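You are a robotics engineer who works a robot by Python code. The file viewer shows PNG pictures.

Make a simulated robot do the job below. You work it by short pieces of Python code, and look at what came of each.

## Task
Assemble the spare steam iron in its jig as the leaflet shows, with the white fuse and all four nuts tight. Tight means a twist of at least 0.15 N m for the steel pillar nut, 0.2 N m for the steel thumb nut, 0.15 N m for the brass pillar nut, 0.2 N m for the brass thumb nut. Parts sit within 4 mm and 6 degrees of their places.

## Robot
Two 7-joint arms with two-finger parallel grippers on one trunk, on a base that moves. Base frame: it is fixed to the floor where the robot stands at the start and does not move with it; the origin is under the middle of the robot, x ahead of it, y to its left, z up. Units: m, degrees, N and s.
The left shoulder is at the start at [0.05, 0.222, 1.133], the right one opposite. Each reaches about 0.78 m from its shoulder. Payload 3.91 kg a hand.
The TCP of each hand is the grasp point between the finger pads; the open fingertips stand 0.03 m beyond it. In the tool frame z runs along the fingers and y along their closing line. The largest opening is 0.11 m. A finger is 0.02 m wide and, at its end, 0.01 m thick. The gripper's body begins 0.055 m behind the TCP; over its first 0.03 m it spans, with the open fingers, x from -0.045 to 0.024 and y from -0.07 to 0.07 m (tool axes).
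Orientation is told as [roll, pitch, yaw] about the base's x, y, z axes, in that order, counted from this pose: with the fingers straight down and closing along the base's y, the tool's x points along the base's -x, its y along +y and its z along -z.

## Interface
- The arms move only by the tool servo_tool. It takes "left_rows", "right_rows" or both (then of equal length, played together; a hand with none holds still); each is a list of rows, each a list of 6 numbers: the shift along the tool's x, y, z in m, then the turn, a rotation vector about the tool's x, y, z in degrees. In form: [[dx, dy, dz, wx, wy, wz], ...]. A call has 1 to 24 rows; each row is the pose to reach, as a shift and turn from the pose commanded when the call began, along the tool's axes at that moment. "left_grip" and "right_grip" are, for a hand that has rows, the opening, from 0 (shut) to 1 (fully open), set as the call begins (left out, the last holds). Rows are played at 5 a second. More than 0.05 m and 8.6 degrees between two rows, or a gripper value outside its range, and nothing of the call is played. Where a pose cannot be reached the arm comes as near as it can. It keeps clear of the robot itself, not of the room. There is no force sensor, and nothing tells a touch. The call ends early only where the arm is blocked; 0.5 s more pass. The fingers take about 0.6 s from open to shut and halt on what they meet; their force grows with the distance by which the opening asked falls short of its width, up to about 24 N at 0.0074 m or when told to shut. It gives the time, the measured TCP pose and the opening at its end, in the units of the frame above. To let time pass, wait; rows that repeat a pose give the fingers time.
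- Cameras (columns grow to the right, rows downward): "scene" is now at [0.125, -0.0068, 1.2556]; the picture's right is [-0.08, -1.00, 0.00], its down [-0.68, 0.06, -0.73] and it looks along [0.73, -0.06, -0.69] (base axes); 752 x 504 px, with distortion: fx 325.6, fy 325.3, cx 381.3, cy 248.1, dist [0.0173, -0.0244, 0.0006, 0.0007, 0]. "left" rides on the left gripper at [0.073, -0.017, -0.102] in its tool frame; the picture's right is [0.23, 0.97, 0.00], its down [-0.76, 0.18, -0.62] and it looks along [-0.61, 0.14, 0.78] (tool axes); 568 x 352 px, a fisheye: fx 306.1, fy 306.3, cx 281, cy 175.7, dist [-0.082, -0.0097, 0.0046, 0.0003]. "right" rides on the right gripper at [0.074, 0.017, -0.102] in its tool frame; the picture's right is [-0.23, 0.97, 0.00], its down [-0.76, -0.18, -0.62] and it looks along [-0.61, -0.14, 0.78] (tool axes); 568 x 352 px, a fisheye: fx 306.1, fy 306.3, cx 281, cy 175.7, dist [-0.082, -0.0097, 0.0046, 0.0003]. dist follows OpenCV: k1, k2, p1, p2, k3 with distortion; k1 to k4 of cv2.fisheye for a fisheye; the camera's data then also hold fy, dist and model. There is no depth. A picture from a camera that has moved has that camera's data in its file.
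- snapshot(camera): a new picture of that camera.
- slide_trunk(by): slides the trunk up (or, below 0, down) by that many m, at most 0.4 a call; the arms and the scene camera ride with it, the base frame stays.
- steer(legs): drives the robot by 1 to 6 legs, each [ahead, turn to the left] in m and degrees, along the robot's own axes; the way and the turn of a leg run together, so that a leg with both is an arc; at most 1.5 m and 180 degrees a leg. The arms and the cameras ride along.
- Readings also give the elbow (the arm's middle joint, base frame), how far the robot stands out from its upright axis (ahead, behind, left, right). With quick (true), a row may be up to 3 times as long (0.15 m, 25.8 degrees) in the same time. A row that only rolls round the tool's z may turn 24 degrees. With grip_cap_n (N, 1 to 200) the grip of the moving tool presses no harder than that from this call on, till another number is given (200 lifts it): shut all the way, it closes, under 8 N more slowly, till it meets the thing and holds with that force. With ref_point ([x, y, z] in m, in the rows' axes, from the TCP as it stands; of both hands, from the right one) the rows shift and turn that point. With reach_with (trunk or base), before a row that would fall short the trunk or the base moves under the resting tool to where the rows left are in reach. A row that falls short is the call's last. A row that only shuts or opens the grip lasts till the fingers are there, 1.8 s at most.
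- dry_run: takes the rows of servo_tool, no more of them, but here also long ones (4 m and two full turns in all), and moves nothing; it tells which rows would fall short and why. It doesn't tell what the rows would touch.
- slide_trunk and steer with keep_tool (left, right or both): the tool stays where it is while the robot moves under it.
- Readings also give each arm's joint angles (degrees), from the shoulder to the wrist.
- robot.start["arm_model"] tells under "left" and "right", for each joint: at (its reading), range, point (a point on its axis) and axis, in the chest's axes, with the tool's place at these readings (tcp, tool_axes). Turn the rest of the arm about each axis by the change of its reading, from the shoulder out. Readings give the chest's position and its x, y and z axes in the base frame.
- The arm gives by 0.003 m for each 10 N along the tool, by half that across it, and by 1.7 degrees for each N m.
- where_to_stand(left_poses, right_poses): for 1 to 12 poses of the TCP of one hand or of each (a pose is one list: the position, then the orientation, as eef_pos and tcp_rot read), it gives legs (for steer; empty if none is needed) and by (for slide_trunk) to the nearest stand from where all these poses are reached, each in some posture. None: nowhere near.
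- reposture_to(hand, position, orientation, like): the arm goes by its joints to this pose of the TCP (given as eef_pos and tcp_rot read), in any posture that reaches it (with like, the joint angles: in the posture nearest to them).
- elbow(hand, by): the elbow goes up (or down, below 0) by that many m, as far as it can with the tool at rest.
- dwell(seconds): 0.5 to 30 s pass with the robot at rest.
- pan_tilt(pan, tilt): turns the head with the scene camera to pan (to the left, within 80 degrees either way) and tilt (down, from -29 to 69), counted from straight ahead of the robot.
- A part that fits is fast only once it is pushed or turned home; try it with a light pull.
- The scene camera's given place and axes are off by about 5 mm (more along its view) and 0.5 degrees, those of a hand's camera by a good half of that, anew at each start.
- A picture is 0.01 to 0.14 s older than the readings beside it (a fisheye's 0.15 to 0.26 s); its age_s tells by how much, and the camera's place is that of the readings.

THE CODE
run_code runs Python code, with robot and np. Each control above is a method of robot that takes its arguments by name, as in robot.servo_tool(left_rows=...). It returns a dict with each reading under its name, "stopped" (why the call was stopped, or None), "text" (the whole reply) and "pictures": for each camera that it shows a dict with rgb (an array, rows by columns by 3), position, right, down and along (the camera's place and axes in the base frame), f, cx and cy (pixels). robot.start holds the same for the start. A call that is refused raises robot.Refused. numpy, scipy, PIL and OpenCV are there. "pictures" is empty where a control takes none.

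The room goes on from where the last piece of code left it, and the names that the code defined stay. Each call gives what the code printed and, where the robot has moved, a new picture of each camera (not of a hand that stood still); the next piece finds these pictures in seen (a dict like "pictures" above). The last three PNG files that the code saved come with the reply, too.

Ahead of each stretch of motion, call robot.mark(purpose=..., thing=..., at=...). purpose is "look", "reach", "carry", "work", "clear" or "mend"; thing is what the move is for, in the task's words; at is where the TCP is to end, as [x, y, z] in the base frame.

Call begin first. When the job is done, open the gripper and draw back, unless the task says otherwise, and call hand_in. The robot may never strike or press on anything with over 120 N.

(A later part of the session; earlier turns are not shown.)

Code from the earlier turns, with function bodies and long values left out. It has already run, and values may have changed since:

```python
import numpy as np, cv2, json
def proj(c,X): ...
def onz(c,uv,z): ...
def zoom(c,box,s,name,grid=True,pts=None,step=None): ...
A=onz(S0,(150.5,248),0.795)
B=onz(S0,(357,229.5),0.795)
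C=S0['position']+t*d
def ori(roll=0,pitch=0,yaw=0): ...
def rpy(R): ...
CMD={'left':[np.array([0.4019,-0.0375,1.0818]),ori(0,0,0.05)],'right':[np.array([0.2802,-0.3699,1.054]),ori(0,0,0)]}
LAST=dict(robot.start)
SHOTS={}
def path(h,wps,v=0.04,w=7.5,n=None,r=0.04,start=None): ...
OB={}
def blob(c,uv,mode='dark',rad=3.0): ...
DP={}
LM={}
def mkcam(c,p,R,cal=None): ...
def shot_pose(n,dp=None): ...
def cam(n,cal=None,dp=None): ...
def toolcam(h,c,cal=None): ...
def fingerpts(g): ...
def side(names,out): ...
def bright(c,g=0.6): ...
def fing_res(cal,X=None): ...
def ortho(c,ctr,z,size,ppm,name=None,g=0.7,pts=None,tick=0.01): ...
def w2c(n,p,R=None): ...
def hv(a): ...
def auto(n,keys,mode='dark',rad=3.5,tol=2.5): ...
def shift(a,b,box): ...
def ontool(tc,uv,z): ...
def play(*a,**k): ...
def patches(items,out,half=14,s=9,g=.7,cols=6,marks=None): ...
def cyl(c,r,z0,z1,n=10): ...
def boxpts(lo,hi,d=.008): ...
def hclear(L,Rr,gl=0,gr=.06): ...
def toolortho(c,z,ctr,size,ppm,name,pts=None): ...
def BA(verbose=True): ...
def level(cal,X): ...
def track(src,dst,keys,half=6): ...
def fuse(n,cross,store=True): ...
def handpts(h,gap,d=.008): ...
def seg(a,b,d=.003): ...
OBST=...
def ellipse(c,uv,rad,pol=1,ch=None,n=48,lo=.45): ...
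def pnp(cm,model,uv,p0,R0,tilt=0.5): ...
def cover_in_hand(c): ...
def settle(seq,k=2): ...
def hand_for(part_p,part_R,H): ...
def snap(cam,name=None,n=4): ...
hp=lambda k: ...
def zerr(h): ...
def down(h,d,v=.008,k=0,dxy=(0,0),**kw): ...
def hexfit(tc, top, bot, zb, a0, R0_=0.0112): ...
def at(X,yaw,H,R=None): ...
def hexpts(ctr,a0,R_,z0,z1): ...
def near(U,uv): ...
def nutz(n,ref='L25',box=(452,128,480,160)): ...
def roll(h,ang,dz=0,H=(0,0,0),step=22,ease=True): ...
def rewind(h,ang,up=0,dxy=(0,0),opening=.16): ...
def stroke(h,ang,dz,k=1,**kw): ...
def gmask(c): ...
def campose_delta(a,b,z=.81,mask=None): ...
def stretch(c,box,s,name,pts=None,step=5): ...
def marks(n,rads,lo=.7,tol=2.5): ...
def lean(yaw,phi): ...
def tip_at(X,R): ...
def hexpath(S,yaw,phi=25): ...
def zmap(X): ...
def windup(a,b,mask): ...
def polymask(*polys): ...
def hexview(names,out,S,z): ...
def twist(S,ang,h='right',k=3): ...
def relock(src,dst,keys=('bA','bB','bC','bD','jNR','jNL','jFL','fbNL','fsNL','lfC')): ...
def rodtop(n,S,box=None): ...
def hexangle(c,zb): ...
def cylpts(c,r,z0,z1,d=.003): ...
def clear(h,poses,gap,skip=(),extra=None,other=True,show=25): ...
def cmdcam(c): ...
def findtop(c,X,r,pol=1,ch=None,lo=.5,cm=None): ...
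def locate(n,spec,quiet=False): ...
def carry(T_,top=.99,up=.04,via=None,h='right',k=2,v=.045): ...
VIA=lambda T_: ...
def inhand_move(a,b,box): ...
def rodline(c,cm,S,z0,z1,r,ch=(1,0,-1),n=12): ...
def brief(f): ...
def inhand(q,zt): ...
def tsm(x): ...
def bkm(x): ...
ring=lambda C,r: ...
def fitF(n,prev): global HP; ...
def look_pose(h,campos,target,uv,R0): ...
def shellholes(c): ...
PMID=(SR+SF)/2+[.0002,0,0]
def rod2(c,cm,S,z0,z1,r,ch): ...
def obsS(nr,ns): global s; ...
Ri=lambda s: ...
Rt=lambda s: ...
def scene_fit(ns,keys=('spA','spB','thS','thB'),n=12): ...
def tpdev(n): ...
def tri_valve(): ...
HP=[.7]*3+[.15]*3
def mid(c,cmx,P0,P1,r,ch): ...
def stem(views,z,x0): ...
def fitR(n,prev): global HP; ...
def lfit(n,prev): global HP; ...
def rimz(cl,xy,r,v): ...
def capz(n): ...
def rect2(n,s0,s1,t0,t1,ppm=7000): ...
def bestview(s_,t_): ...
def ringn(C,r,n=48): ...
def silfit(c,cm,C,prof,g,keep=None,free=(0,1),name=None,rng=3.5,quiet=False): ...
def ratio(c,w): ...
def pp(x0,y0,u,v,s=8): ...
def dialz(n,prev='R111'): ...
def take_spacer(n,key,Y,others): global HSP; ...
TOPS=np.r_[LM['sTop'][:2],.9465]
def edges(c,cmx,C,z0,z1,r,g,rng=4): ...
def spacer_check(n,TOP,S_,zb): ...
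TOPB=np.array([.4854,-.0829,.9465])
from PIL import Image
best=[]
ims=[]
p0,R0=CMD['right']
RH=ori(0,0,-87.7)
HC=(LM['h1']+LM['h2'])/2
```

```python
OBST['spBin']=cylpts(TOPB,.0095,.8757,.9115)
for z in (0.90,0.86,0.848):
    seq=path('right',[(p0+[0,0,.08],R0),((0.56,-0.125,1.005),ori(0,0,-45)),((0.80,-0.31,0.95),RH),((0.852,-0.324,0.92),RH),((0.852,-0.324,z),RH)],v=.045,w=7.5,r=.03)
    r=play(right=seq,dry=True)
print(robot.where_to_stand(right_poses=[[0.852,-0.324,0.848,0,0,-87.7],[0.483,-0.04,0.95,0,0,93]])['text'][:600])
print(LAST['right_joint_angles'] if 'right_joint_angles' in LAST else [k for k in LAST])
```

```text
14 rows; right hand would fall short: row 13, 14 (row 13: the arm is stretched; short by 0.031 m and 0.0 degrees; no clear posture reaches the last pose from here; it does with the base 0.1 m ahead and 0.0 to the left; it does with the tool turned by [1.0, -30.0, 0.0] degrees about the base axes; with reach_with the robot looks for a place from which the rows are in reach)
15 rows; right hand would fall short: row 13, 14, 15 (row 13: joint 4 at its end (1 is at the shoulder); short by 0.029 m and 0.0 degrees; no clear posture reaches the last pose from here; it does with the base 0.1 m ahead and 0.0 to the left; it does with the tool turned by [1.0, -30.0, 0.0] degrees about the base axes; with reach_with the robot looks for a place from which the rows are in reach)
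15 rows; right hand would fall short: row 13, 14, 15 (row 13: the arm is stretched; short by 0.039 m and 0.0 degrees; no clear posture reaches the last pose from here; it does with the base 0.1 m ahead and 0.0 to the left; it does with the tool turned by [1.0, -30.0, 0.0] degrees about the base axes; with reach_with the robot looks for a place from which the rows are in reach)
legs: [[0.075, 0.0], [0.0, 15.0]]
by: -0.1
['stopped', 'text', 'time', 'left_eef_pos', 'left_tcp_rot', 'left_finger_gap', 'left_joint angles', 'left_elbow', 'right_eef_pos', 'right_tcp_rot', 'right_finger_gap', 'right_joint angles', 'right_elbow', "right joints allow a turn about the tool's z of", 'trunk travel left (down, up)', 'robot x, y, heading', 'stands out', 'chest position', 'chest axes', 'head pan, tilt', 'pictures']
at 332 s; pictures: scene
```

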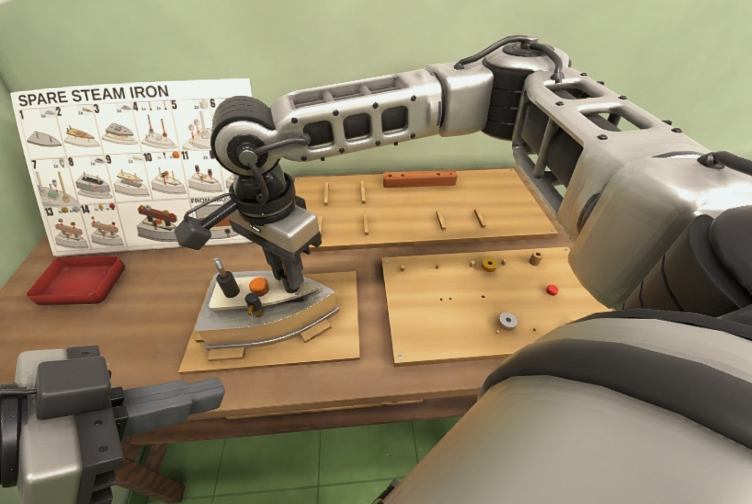

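```python
print(LAST['stands out'],LAST['robot x, y, heading'],LAST['chest position'],LAST['chest axes'])
seq=[(p0,R0)]+path('right',[(p0+[0,0,.075],R0),((0.56,-0.125,1.005),ori(0,0,-45)),((0.79,-0.305,0.95),RH)],v=.045,w=7.5,r=.03)
clear('right',seq,.033,skip=())
for p,R in seq: print(np.round(p,4),np.round(rpy(R),1))
```

```text
[0.478, 0.293, 0.502, 0.461] [0.0664, -0.2235, 37.6] [0.0676, -0.224, 1.1423] [[0.7896, 0.6137, 0.0001], [-0.6137, 0.7896, 0.0], [-0.0001, -0.0001, 1.0]]
clearance mm,row {'pillarB': (12, 0), 'plate': (21, 0), 'dialin': (8, 0), 'spBin': (6, 0)}
[ 0.4856 -0.0819  0.9248] [  0.   0. -35.]
[ 0.4856 -0.0819  0.934 ] [  0.   0. -35.]
[ 0.4856 -0.0819  0.9778] [  0.   0. -35.]
[ 0.5049 -0.0931  1.0011] [  0.    0.  -37.6]
[ 0.5432 -0.1153  1.0038] [  0.    0.  -42.7]
[ 0.5791 -0.1399  1.0004] [  0.    0.  -48.5]
[ 0.6131 -0.1666  0.9923] [  0.    0.  -54.9]
[ 0.6472 -0.1932  0.9841] [  0.    0.  -61.2]
[ 0.6813 -0.2199  0.976 ] [  0.    0.  -67.5]
[ 0.7153 -0.2465  0.9679] [  0.    0.  -73.8]
[ 0.7494 -0.2732  0.9597] [  0.    0.  -80.2]
[ 0.7829 -0.2995  0.9517] [  0.    0.  -86.4]
[ 0.79  -0.305  0.95 ] [  0.    0.  -87.7]
at 332 s; pictures: none, as the robot has not moved
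```

```python
robot.mark(purpose='clear',thing='second spacer',at=[0.4856,-0.0819,1.0])
r=play(right=seq[:4],rg=.3)
robot.mark(purpose='reach',thing='handle',at=[0.79,-0.305,0.95])
r=play(right=settle(seq[4:],1),rg=.5)
print(r['text'][:300])
```

```text
t=334.1 right: cmd [ 0.5049 -0.0931  1.0011] err mm [ 0.9 -0.1  0.8] deg [0.2 0.1 0.1] gap 0.0323 q [95.9, 43.4, -87.9, 106.5, -84.1, 94.4, -41.3]
t=336.8 right: cmd [ 0.79  -0.305  0.95 ] err mm [ 1.5 -1.   0.4] deg [ 0.2 -0.1 -0. ] gap 0.0547 q [89.3, 55.2, -89.1, 48.7, -90.4, 89.8, -60.9]
time: 336.8
left_eef_pos: [0.288, -0.0397, 0.9764]
left_tcp_rot: [-11.6, -51.0, -41.4]
left_finger_gap: 0.0
left_joint angles: [100.6, 49.0, -113.0, 135.5, 100.1, -23.8, -10.5]
left_elbow: [0.0027, 0.2755, 1.1703]
right_eef_pos: [0.7915, -0.306, 0.9504]
right_tcp_rot: [0.1, 0.2, -87.7]
right_finger_
at 337 s; pictures: scene, right
```

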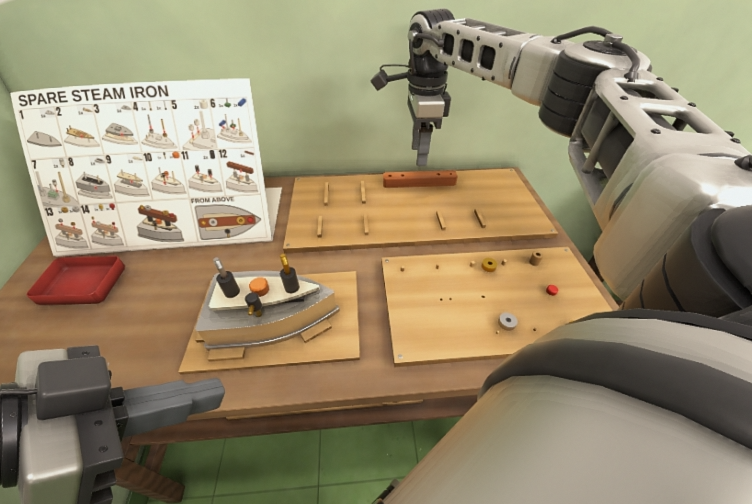

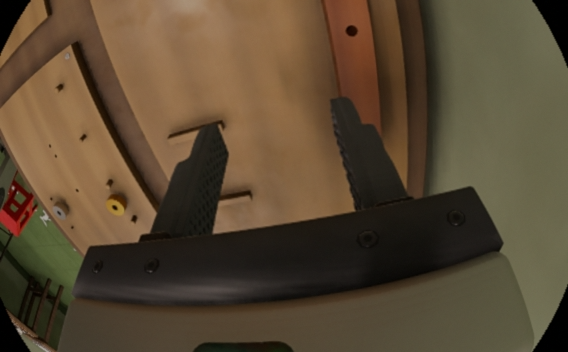

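```python
s=snap('scene','S131',6); c=snap('right','R131',4); l=snap('left','L131',6)
print(proj(cmdcam(c),[LM[k] for k in('h0','h1','h2','h3')]))
robot.mark(purpose='reach',thing='handle',at=[0.79,-0.305,0.95])
r=robot.steer(legs=[[0,20.5]],keep_tool='both'); print(r['text'])
```

```text
[[346.2076  -6.8037]
 [353.4812  30.8542]
 [366.1816 130.539 ]
 [368.1703 158.8464]]
time: 340.6
left_eef_pos: [0.2879, -0.0393, 0.9761]
left_tcp_rot: [-11.9, -50.9, -41.1]
left_finger_gap: 0.0
left_joint angles: [91.7, 25.0, -100.9, 117.5, 117.6, -34.5, -30.8]
left_elbow: [-0.0426, 0.229, 1.1465]
right_eef_pos: [0.791, -0.3038, 0.9499]
right_tcp_rot: [-0.1, 0.4, -87.9]
right_finger_gap: 0.0547
right_joint angles: [86.2, 92.6, -86.4, 68.3, -89.4, 89.6, -58.2]
right_elbow: [0.5399, -0.4479, 1.1395]
trunk travel left (down, up): [-0.382, 0.1]
robot x, y, heading: [0.0678, -0.2238, 58.4]
stands out: [0.407, 0.293, 0.389, 0.717]
chest position: [0.0686, -0.2268, 1.1406]
chest axes: [[0.5248, 0.8512, 0.0], [-0.8512, 0.5248, 0.0], [0.0, 0.0, 1.0]]
head pan, tilt: [-40.0, 45.1]
at 341 s; pictures: scene
```

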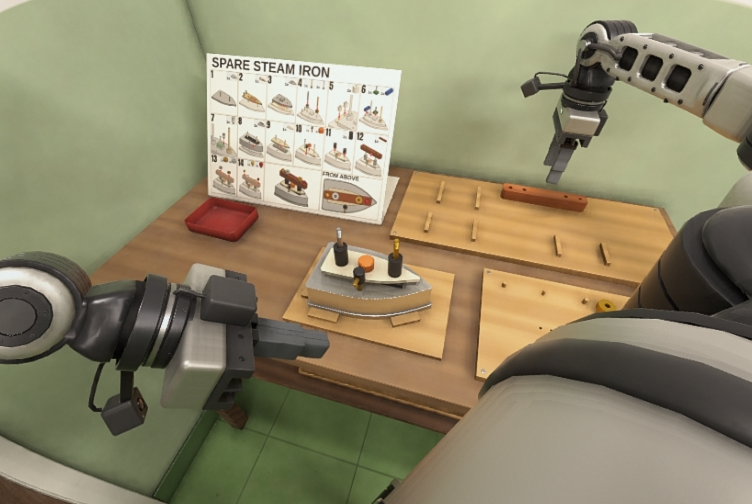

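```python
LAST.update({k:v for k,v in r.items()})
ST=(0.0684,-0.225,58.35)
CMD['right'][0]=np.array([0.7899,-0.3032,0.9497])
robot.mark(purpose='reach',thing='handle',at=[0.851,-0.29,0.92])
seq=path('right',[((0.850,-0.292,0.92),RH)],v=.03)
r=play(right=settle(seq,3))
c=snap('right','R132',6); print(proj(cmdcam(c),[LM[k] for k in('h0','h1','h2','h3')]))
zoom(c,(180,0,420,230),4.5,'a.png',pts=proj(cmdcam(c),[LM[k] for k in('h0','h1','h2','h3')]))
```

```text
t=342.7 right: cmd [ 0.85  -0.292  0.92 ] err mm [ 0.7 -1.6  0.5] deg [ 0.4  0.1 -0.2] gap 0.0547 q [82.7, 76.1, -87.4, 37.4, -87.2, 85.8, -72.8]
[[262.9049  27.8856]
 [274.3653  70.8454]
 [300.5658 175.309 ]
 [306.8928 202.4791]]
at 343 s; pictures: scene, right, a.png
```

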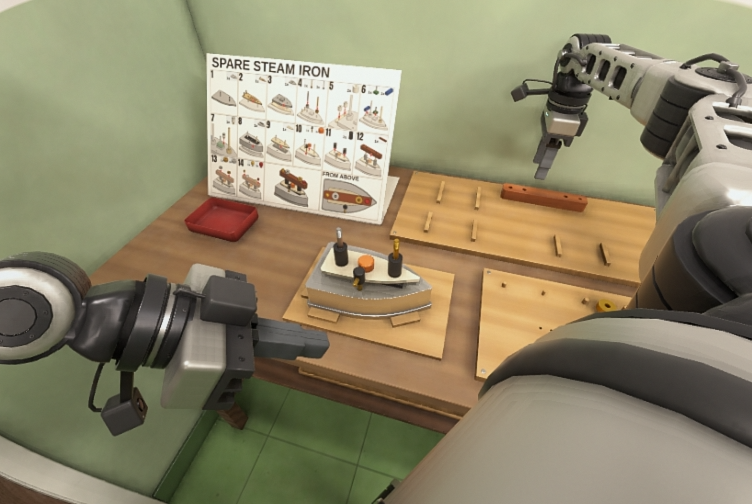

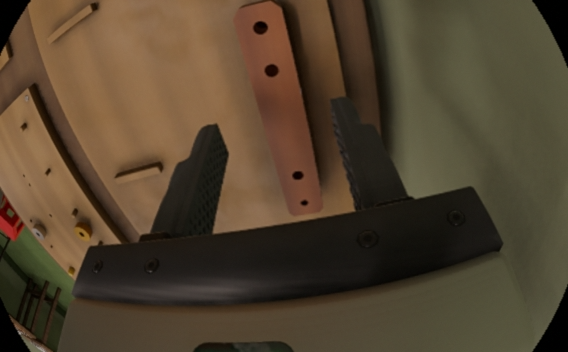

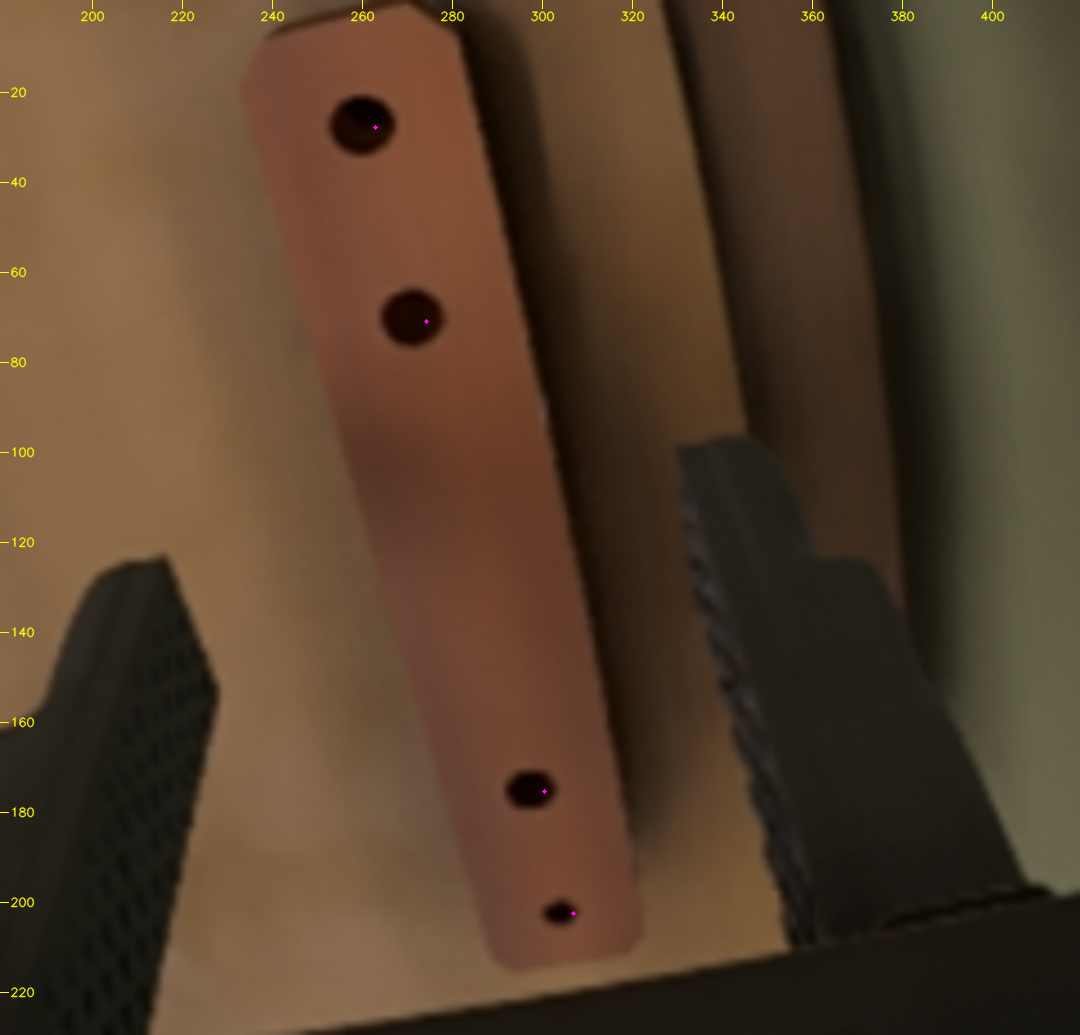

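```python
def darkhole(c,cm,p,z,rad=.008,ppm=10000,frac=.5):
    X=onz(cm,p,z); n=int(2*rad*ppm); g=(np.arange(n)+.5)/ppm-rad
    xx,yy=np.meshgrid(g,g,indexing='ij'); P=np.stack([X[0]+xx,X[1]+yy,np.full_like(xx,z)],-1)
    uv=proj(cm,P.reshape(-1,3)).reshape(n,n,2).astype(np.float32)
    im=cv2.remap(c['rgb'][...,0].astype(np.float32),uv[...,0],uv[...,1],cv2.INTER_CUBIC)
    rr=np.hypot(xx,yy); bg=np.median(im[(rr>rad*.85)&(rr<rad)]); fg=np.percentile(im[rr<.002],30)
    m=(im<fg+frac*(bg-fg))&(rr<rad)
    return np.array([X[0]+xx[m].mean(),X[1]+yy[m].mean(),z]),2*np.sqrt(m.sum()/np.pi)/ppm
cm=cmdcam(c); HH={}
for k,p in zip(('h0','h1','h2','h3'),[(260,27),(271,70),(297.5,175),(304,202)]):
    X,d=darkhole(c,cm,np.array(p,float),.8358); HH[k]=X; print(k,np.round(X,4),round(d*1e3,2))
print(np.linalg.norm(HH['h1']-HH['h2']),np.linalg.norm(HH['h0']-HH['h1']),np.linalg.norm(HH['h2']-HH['h3']))
d=HH['h0']+HH['h1']-HH['h2']-HH['h3']; print(np.degrees(np.arctan2(d[1],d[0])), (HH['h1']+HH['h2'])/2)
ortho(cm|{'rgb':c['rgb']},(0.85,-0.325),.8358,(.07,.2),5500,'a.png',pts=list(HH.values()));
```

```text
h0 [ 0.8479 -0.2499  0.8358] 8.54
h1 [ 0.8488 -0.28    0.8358] 8.71
h2 [ 0.8515 -0.3671  0.8358] 8.27
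h3 [ 0.8525 -0.3973  0.8358] 5.69
0.08719383620424943 0.030037074104320566 0.030192757130518024
91.81219118206417 [ 0.8501 -0.3235  0.8358]
at 343 s; pictures: a.png
```

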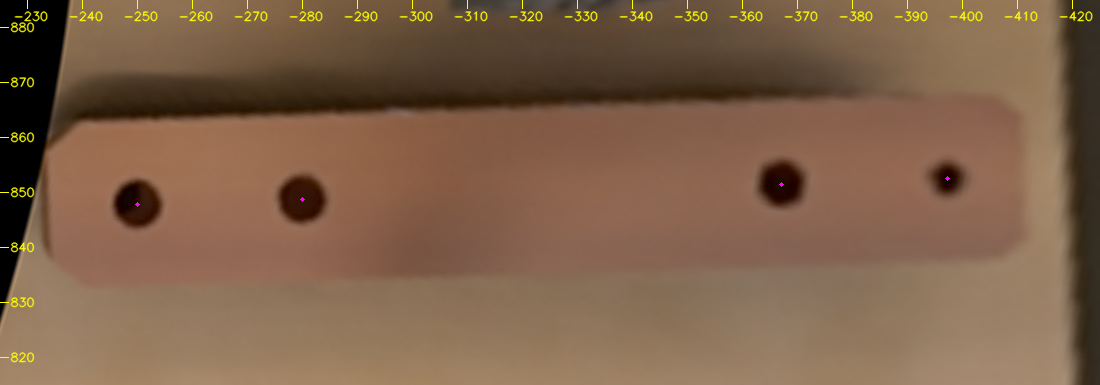

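```python
HC=(HH['h1']+HH['h2'])/2; RH=ori(0,0,-88.2)
G=np.array([HC[0],HC[1],.8495])
robot.mark(purpose='reach',thing='handle',at=G.tolist())
seq=path('right',[(G+[0,0,.035],RH),(G,RH)],v=.025,r=.02)
play(right=seq,dry=True)
r=play(right=settle(seq,2))
c=snap('right','R133',6); cm=cmdcam(c); print(proj(cm,[HH[k] for k in('h0','h1','h2','h3')]))
X,d=darkhole(c,cm,proj(cm,HH['h1']),.8358); print(X,d)
zoom(c,(180,0,420,230),4.5,'a.png',pts=proj(cm,[HH[k] for k in('h0','h1','h2','h3')]))
```

```text
5 rows; every row is in reach
t=344.2 right: cmd [ 0.8501 -0.3235  0.8495] err mm [ 1.  -0.5 -1.9] deg [ 0.4  0.  -0. ] gap 0.0547 q [68.6, 73.8, -87.6, 29.4, -76.4, 76.0, -79.8]
[[229.1728 -14.0949]
 [249.1865  54.4398]
 [294.8424 211.7638]
 [304.4284 245.31  ]]
[ 0.8485 -0.2805  0.8358] 0.00903408295387661
at 344 s; pictures: scene, right, a.png
```

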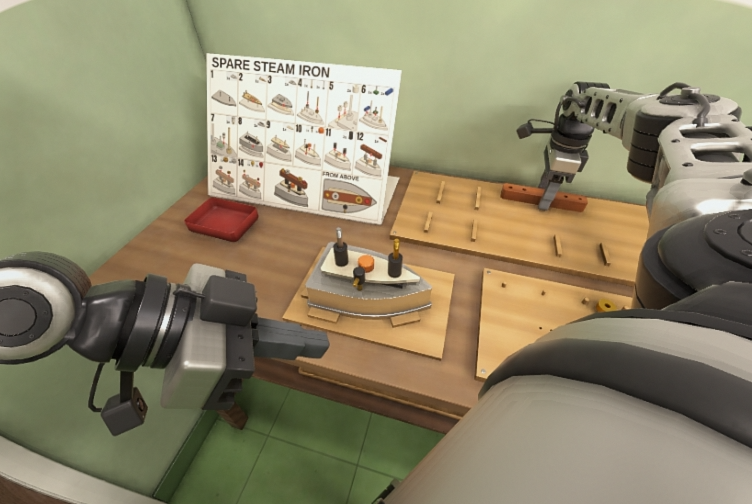

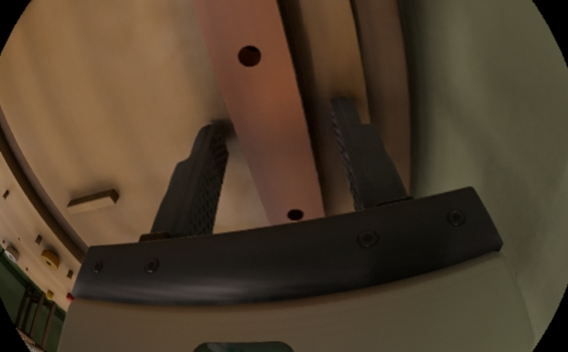

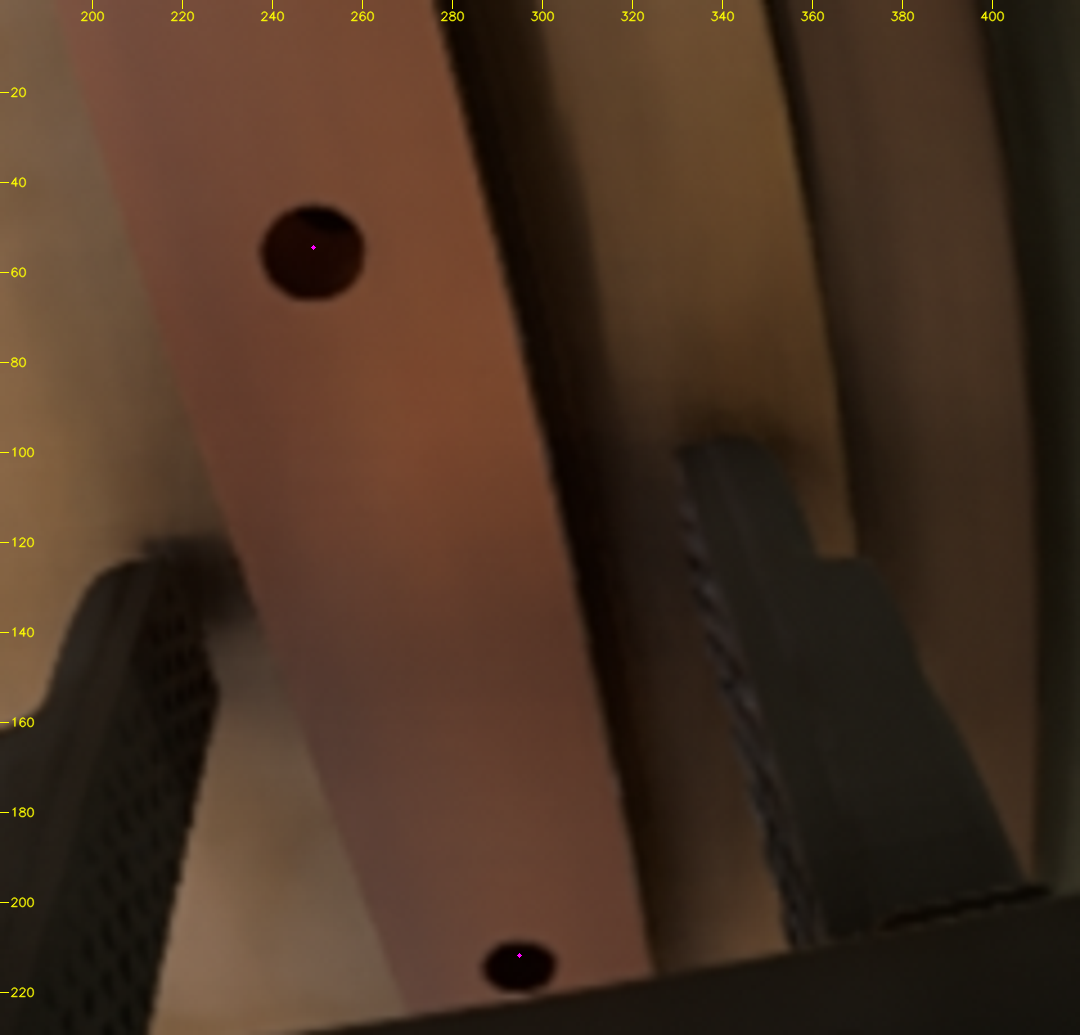

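```python
r=play(right=[CMD['right']]*2,rg=0)
c=snap('right','R134',6); cm=cmdcam(c)
def hh(c,cm,z,guess):
    out=[]
    for p in guess:
        X,d=darkhole(c,cm,np.array(p,float),z,rad=.0062); out.append((X,d))
    return out
from scipy.optimize import brentq
g=[(249,55),(295,214)]
q1=ellipse(c,g[0],11); q2=ellipse(c,g[1],7,lo=.5); print(q1,q2)
zt=brentq(lambda z:np.linalg.norm(onz(cm,q1,z)-onz(cm,q2,z))-.0867,.8,.86); print(zt)
P1,P2=onz(cm,q1,zt),onz(cm,q2,zt); p,R=CMD['right']
print(P1,P2,R.T@(P1-p),R.T@(P2-p))
zoom(c,(180,0,420,230),4.5,'a.png',pts=[q1,q2])
RP=ori(0,0,92.95)
seq=path('right',[(p+[0,0,.06],R),((0.74,-0.245,0.985),ori(0,0,-35)),((0.60,-0.135,1.01),ori(0,0,40)),((PMID[0],PMID[1],1.005),RP),((PMID[0],PMID[1],0.992),RP)],v=.04,w=7.9,r=.03)
play(right=seq,dry=True)
hp=boxpts([-.09,-.016,.013],[.09,.016,.038])
clear('right',seq,.031,extra=hp,show=60)
```

```text
t=345.2 right: cmd [ 0.8501 -0.3235  0.8495] err mm [ 0.9 -0.7 -1.9] deg [ 0.4  0.  -0. ] gap 0.0293 q [68.6, 73.9, -87.6, 29.4, -76.4, 75.9, -79.8]
[249.1677  56.0868] [295.0005 214.6603]
0.838454410508975
[ 0.849  -0.28    0.8385] [ 0.8516 -0.3666  0.8385] [0.0436 0.0002 0.011 ] [-0.0431  0.0001  0.011 ]
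27 rows; every row is in reach
clearance mm,row {'pillarS': (9, 26), 'pillarB': (9, 26), 'valvein': (51, 26), 'spAin': (43, 26), 'spBin': (43, 26)}
at 345 s; pictures: scene, right, a.png
```

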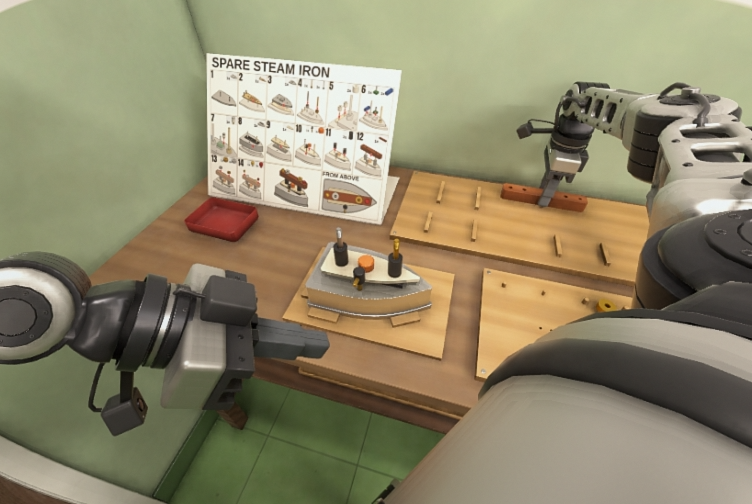

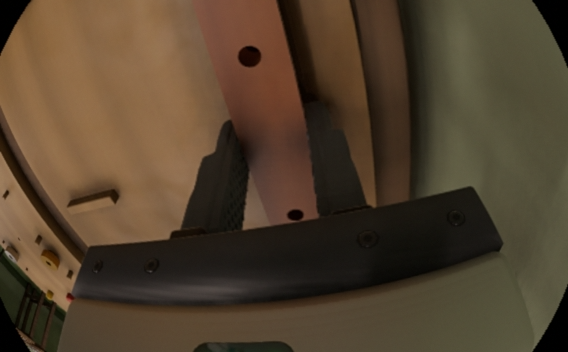

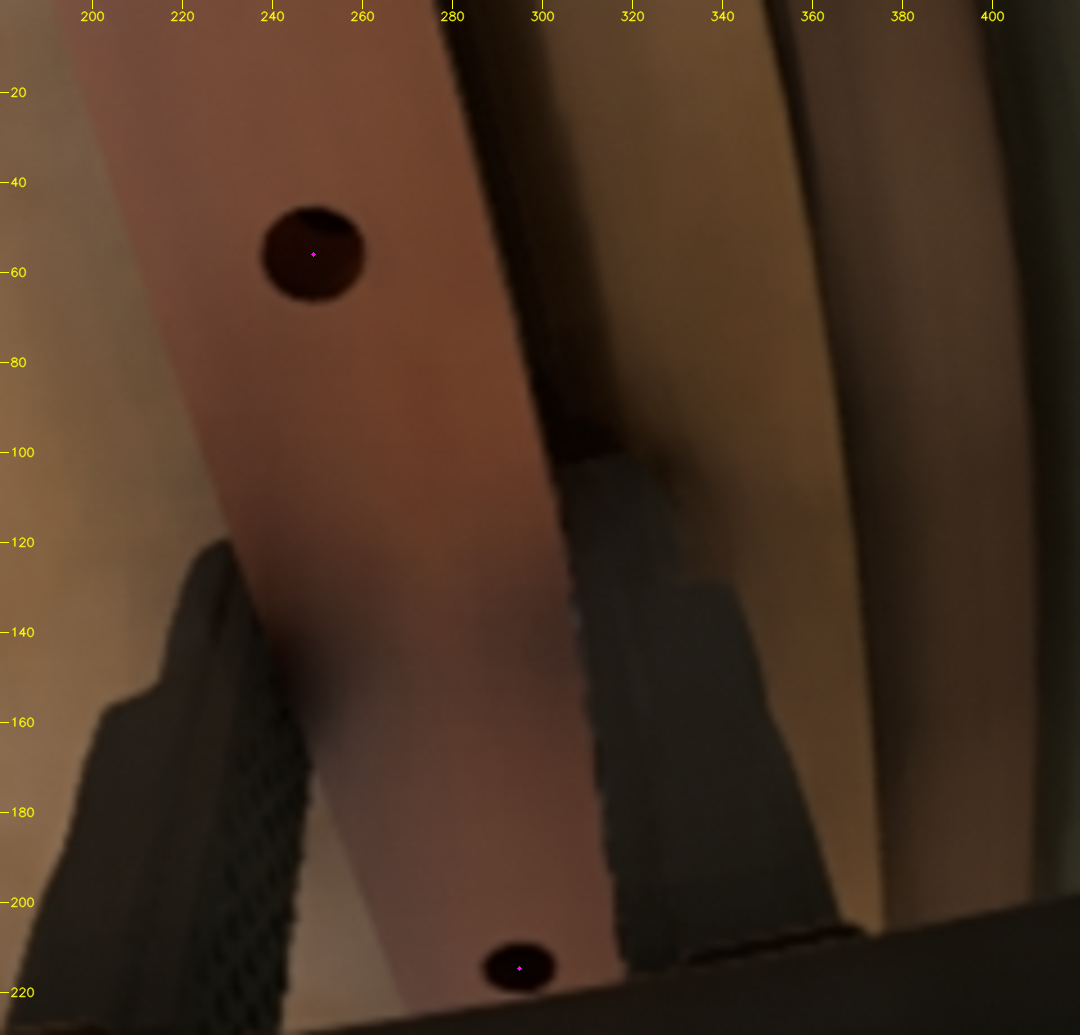

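```python
HT1=R.T@(P1-p); HT2=R.T@(P2-p); HM=(HT1+HT2)/2
E=np.array([PMID[0],PMID[1],0.9875])-RP@np.array([HM[0],HM[1],0])
seq=path('right',[(p+[0,0,.06],R),((0.74,-0.245,0.985),ori(0,0,-35)),((0.60,-0.135,1.012),ori(0,0,40)),(E+[0,0,.02],RP),(E,RP)],v=.04,w=7.9,r=.025)
clear('right',seq,.031,extra=boxpts([-.09,-.016,.011],[.09,.016,.036]),show=60)
robot.mark(purpose='carry',thing='handle',at=E.tolist())
r=play(right=settle(seq,3))
c=snap('right','R135',6); l=snap('left','L135',6); s=snap('scene','S135',8)
q1b=ellipse(c,q1,11); q2b=ellipse(c,q2,7,lo=.5); print(q1b-q1,q2b-q2)
zoom(l,(300,100,540,260),4.5,'a.png')
zoom(s,(290,170,450,300),7,'b.png')
```

```text
clearance mm,row {'pillarS': (6, 26), 'pillarB': (6, 26), 'valvein': (48, 26), 'spAin': (41, 26), 'spBin': (40, 26)}
t=351.7 right: cmd [ 0.4833 -0.0392  0.9875] err mm [ 0.5 -0.3  1.5] deg [0.5 0.1 0.1] gap 0.0293 q [81.6, 63.9, -72.7, 120.0, -88.4, 99.7, -158.9]
[-0.0117 -0.106 ] [-0.0632  0.0051]
at 352 s; pictures: scene, right, a.png, b.png
```

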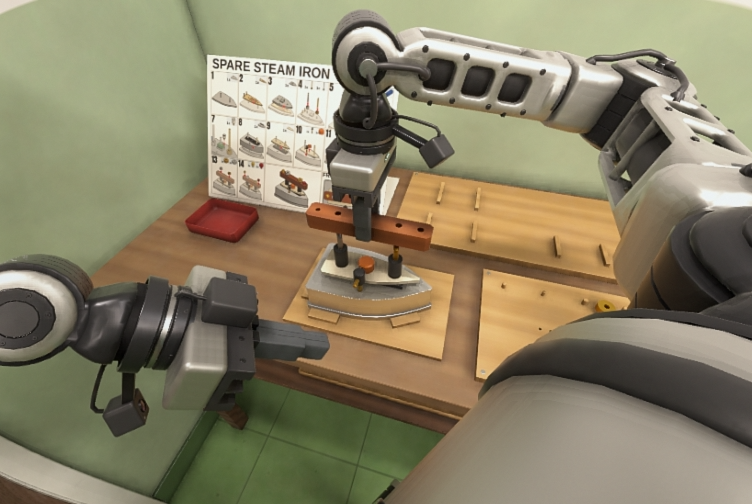

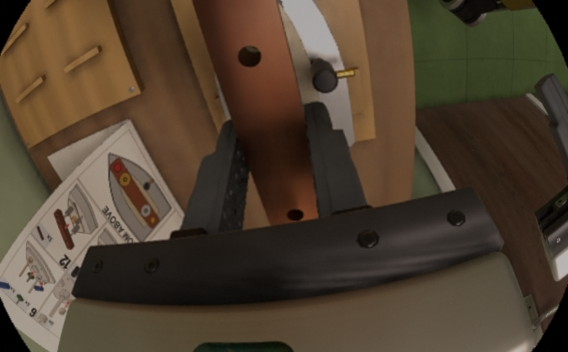

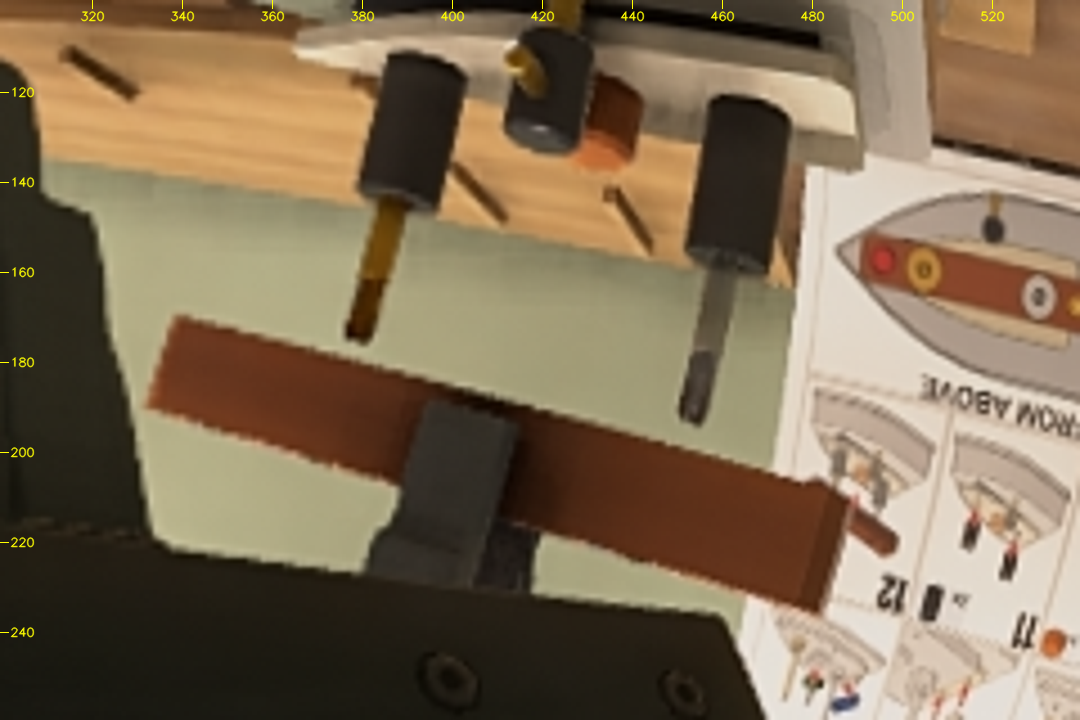

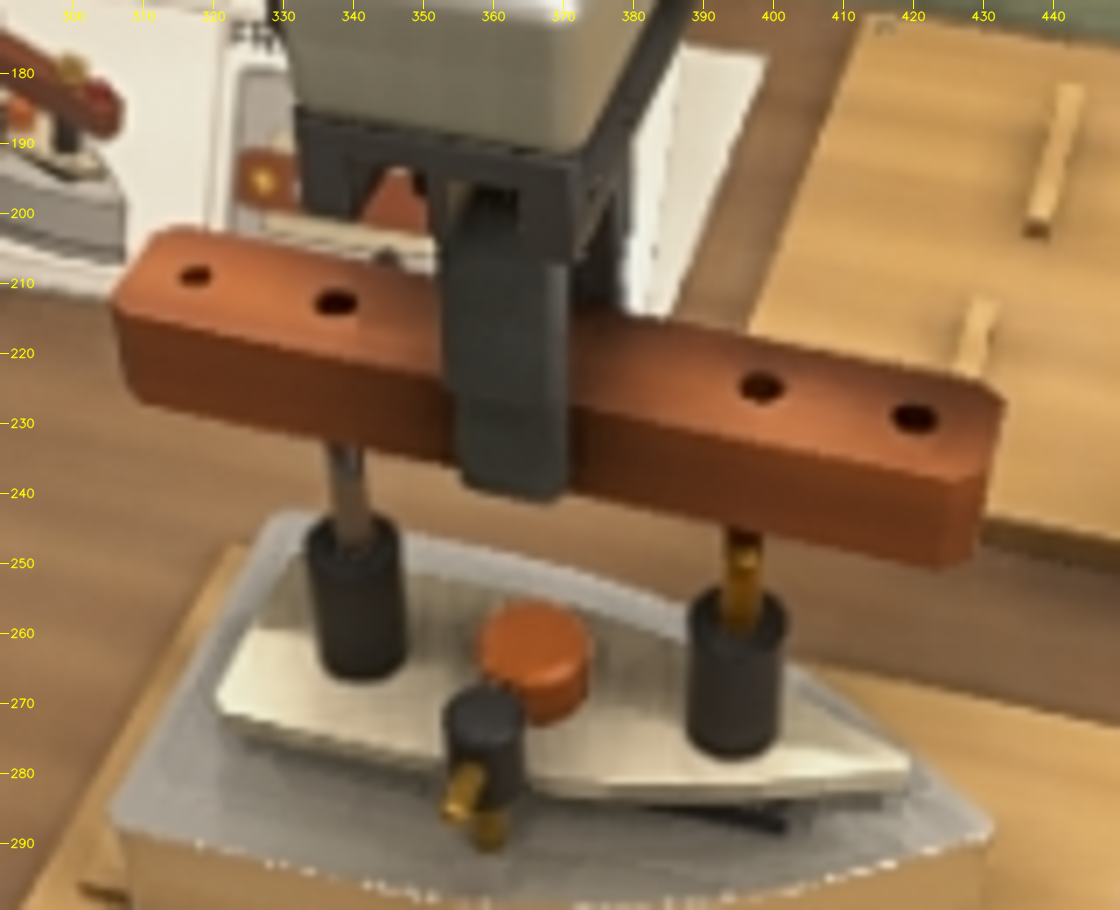

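```python
print(HP)
DP['R135']=np.zeros(6)
ks=[k for k in LM if k[0] in 'jfb' or k in('lfC',)]
cm=cmdcam(c); pts=proj(cm,[LM[k] for k in ks]); print({k:np.round(p,1).tolist() for k,p in zip(ks,pts) if 0<p[0]<568 and 0<p[1]<240})
zoom(bright(c,.7),(80,0,440,230),3.4,'a.png',pts=np.vstack([pts,proj(cm,[0.4507,-0.0375,.904])]))
```

```text
[0.7, 0.7, 0.7, 0.15, 0.15, 0.15]
{'fsFL': [27.6, 143.5], 'fsNL': [130.8, 89.7], 'jFL': [231.3, 166.6], 'jNL': [375.8, 138.9], 'bA': [358.5, 68.7], 'bB': [364.1, 112.9], 'fbNL': [140.1, 93.4], 'lfC': [129.4, 120.1]}
at 352 s; pictures: a.png
```

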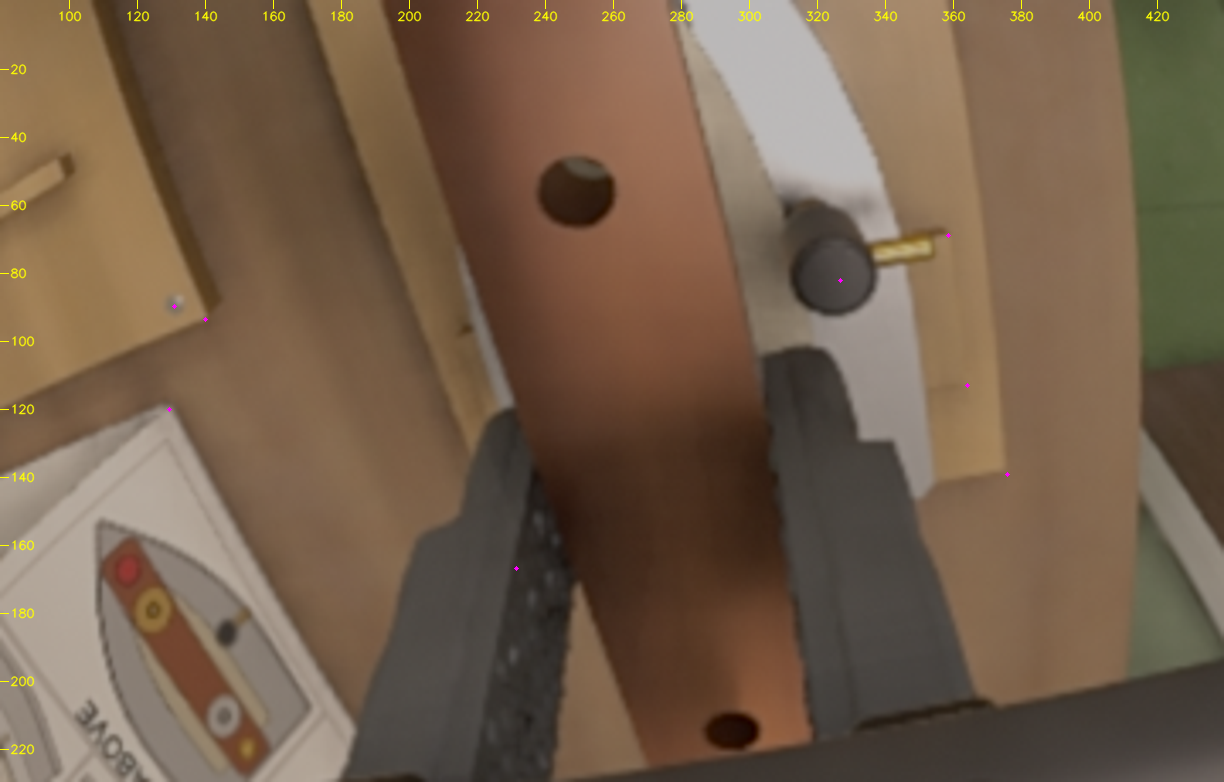

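```python
HP=[1.5]*3+[.25]*3
lfit('L131','L121'); lfit('L135','L121')
HP=[.7]*3+[.15]*3
s0=SHOTS['S131']; DP['S131']=np.zeros(6)
for k in ('thS','thB'): OB[('S131',k)]=blob(s0,proj(cam('S131'),LM[k]),rad=4)
track('S82','S131',['jNR','jNL','bA','bB','bC','bD','nsNL']); fuse('S131',[])
DP['S135']=np.zeros(6)
VT=np.array([0.4507,-0.0375,.904]); DT=np.r_[(PMID[:2]),.891]
def model(n,name,box,s,extra=[]):
    cm=cam(n); P=[ringn(TOPS,.00365),ringn(TOPB,.00365),ringn(np.r_[TOPS[:2],.9115],.0098),ringn(np.r_[TOPB[:2],.9115],.0098),ringn(VT,.0075),ringn(DT,.011)]+extra
    zoom(SHOTS[n],box,s,name,pts=proj(cm,np.vstack([x[::3] for x in P])))
model('S131','a.png',(205,245,305,325),10)
pe,Re=CMD['right']
HO=[pe+Re@np.array([x,HT1[1],HT1[2]]) for x in(HT1[0]+.0299,HT1[0],HT2[0],HT2[0]-.03)]
model('S135','b.png',(305,195,435,295),8,[ringn(x,.0043) for x in HO])
print(len(ringn(VT,.1)))
```

```text
L131 dp [-0.28  0.27 -0.41  0.11  0.02  0.  ] res [ 0.7  0.5  0.3  0.1  0.9 -0.2  0.1 -0.8 -1.1 -0.1 -0.9 -0.6 -0.1  0.3  0.2  0.6]
L135 dp [-0.61  0.6  -0.77  0.05  0.14  0.14] res [ 0.3  0.5  0.2  0.2  0.5 -0.7 -0.3 -0.9  0.   0.5 -1.1 -0.7  0.3  0.5  0.3  0.2]
lost bA 0.94
lost bB 0.76
lost bC 0.95
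lost bD 0.94
S131 dp [ 0.03  0.03 -0.06 -0.   -0.01 -0.01] res [-0.1  0.   0.  -0.2  0.   0.   0.2 -0.1 -0.2  0.2]
48
at 352 s; pictures: a.png, b.png
```

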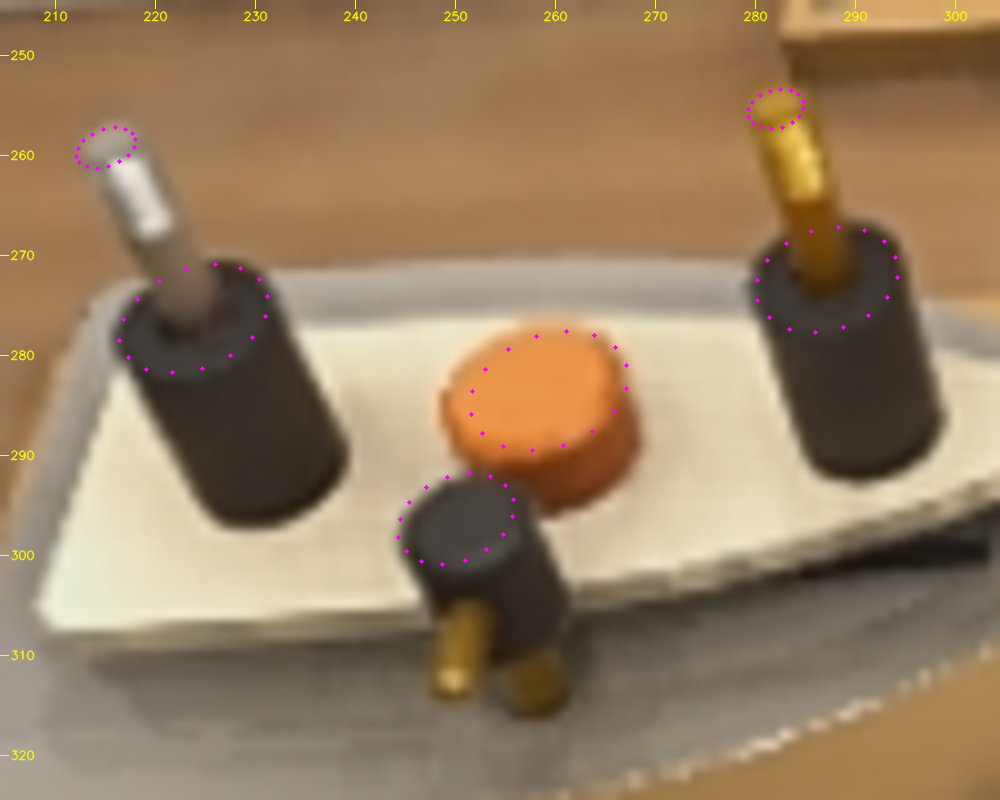

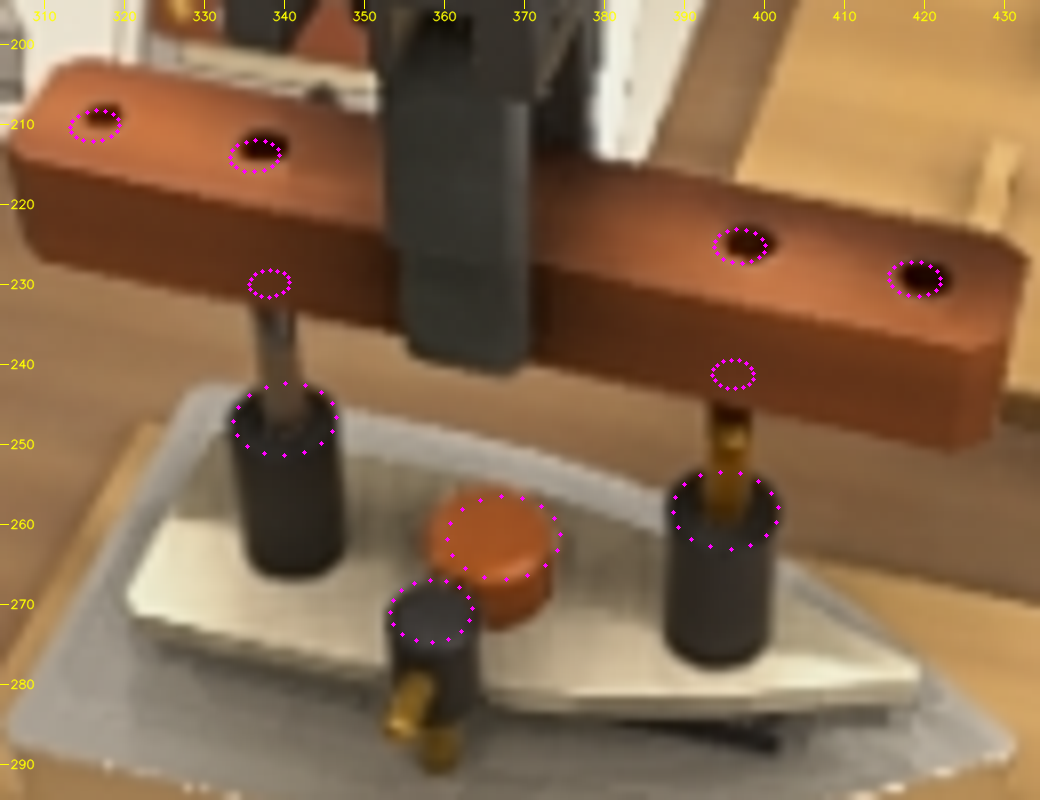

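```python
def stat(n):
    s=SHOTS[n]; cm=cam(n); g=-s['f32'].mean(2); o={}
    for k,T in (('A',TOPS),('B',TOPB)):
        C0=np.r_[T[:2],.8757]; ut=proj(cm,np.r_[T[:2],.9115]); tt=proj(cm,T)-ut; tt/=np.linalg.norm(tt); nn_=np.array([-tt[1],tt[0]])
        keep=lambda u,nn: not((u-ut)@tt>0 and abs((u-ut)@nn_)<4)
        print(n,k,end=' '); o[k]=silfit(s,cm,C0,[(.0101,0),(.0101,.0358)],g,keep=keep,free=(0,1,3),rng=2.2)[1][:2]
    g=(s['f32'][...,0]-s['f32'][...,1]*.5-s['f32'][...,2]*.5)/(s['f32'].mean(2)+10)
    uv_=proj(cm,VT); print(n,'dial',end=' ')
    o['D']=silfit(s,cm,np.r_[PMID[0]-.0003,PMID[1]+.0012,.879],[(.0125,0),(.0125,.012)],g,keep=lambda u,nn:np.linalg.norm(u-uv_)>9,free=(0,1,3),rng=2.2)[1][:2]
    for k,T in (('rS',TOPS),('rB',TOPB)):
        for nm,g in (('mean',s['f32'].mean(2)),('rb',(s['f32'][...,0]-s['f32'][...,2])/(s['f32'].sum(2))),('b',s['f32'][...,2]/s['f32'].sum(2))):
            e=edges(s,cm,T,.9225,.932,.0036,g,rng=2); print('   ',k,nm,np.round(e[0],2),np.round(e[1],2),np.round(e[2],2))
    return o
o0=stat('S131'); o1=stat('S135')
for k in o0: print(k,np.round(o1[k]-o0[k],2))
cs=cam('S135'); s=SHOTS['S135']
UV=[blob(s,p,rad=r_) for p,r_ in zip([(420,229),(398.3,224.7),(337.4,212.7),(317.5,209)],(5,5,5,4))]
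for z in (.9765,.978): print(z,[np.round((onz(cs,u,z)-X)*1e3,2)[:2].tolist() for u,X in zip(UV,HO)])
cl=cam('L135'); l=SHOTS['L135']
def hbox(dx=0,dy=0,dz=0):
    pts=[]
    for x in np.linspace(-.083,.083,20):
        for y,z in((.0153,.011),(.0153,.035),(-.0153,.035)): pts.append(pe+Re@np.array([x,y,z])+[dx,dy,dz])
    return np.array(pts)
zoom(l,(325,140,500,245),6.3,'a.png',pts=proj(cl,np.vstack([hbox(),ringn(TOPS,.00365)[::6],ringn(TOPB,.00365)[::6]])))
print(Re)
```

```text
S131 A fit [0.29 0.3  0.   4.3  0.  ] n 63 mad 0.09
S131 B fit [1.3  0.44 0.   4.37 0.  ] n 60 mad 0.10
S131 dial fit [-0.54  1.28  0.    1.46  0.  ] n 42 mad 0.07
    rS mean -0.05 5.62 [-0.56  0.83]
    rS rb -1.16 5.58 [-0.56  0.83]
    rS b -1.18 5.61 [-0.56  0.83]
    rB mean -0.54 8.24 [-0.36  0.93]
    rB rb -0.57 7.38 [-0.36  0.93]
    rB b -0.57 7.34 [-0.36  0.93]
S135 A fit [-0.01  0.64  0.    1.85  0.  ] n 58 mad 0.09
S135 B fit [0.83 0.66 0.   2.36 0.  ] n 59 mad 0.07
S135 dial fit [-0.66  1.72  0.    1.66  0.  ] n 38 mad 0.11
    rS mean 0.0 7.84 [-0.47  0.88]
    rS rb 0.06 5.52 [-0.47  0.88]
    rS b 0.03 5.56 [-0.47  0.88]
    rB mean -0.24 7.63 [-0.25  0.97]
    rB rb -0.21 6.85 [-0.25  0.97]
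    rB b -0.17 6.73 [-0.25  0.97]
A [-0.3   0.34]
B [-0.47  0.22]
D [-0.12  0.44]
0.9765 [[0.92, -1.72], [1.69, -1.41], [2.94, -0.69], [3.18, -0.32]]
0.978 [[-0.76, -1.98], [0.02, -1.82], [1.28, -1.56], [1.52, -1.34]]
[[ 0.0515 -0.9987  0.    ]
 [-0.9987 -0.0515  0.    ]
 [ 0.      0.     -1.    ]]
at 352 s; pictures: a.png
```

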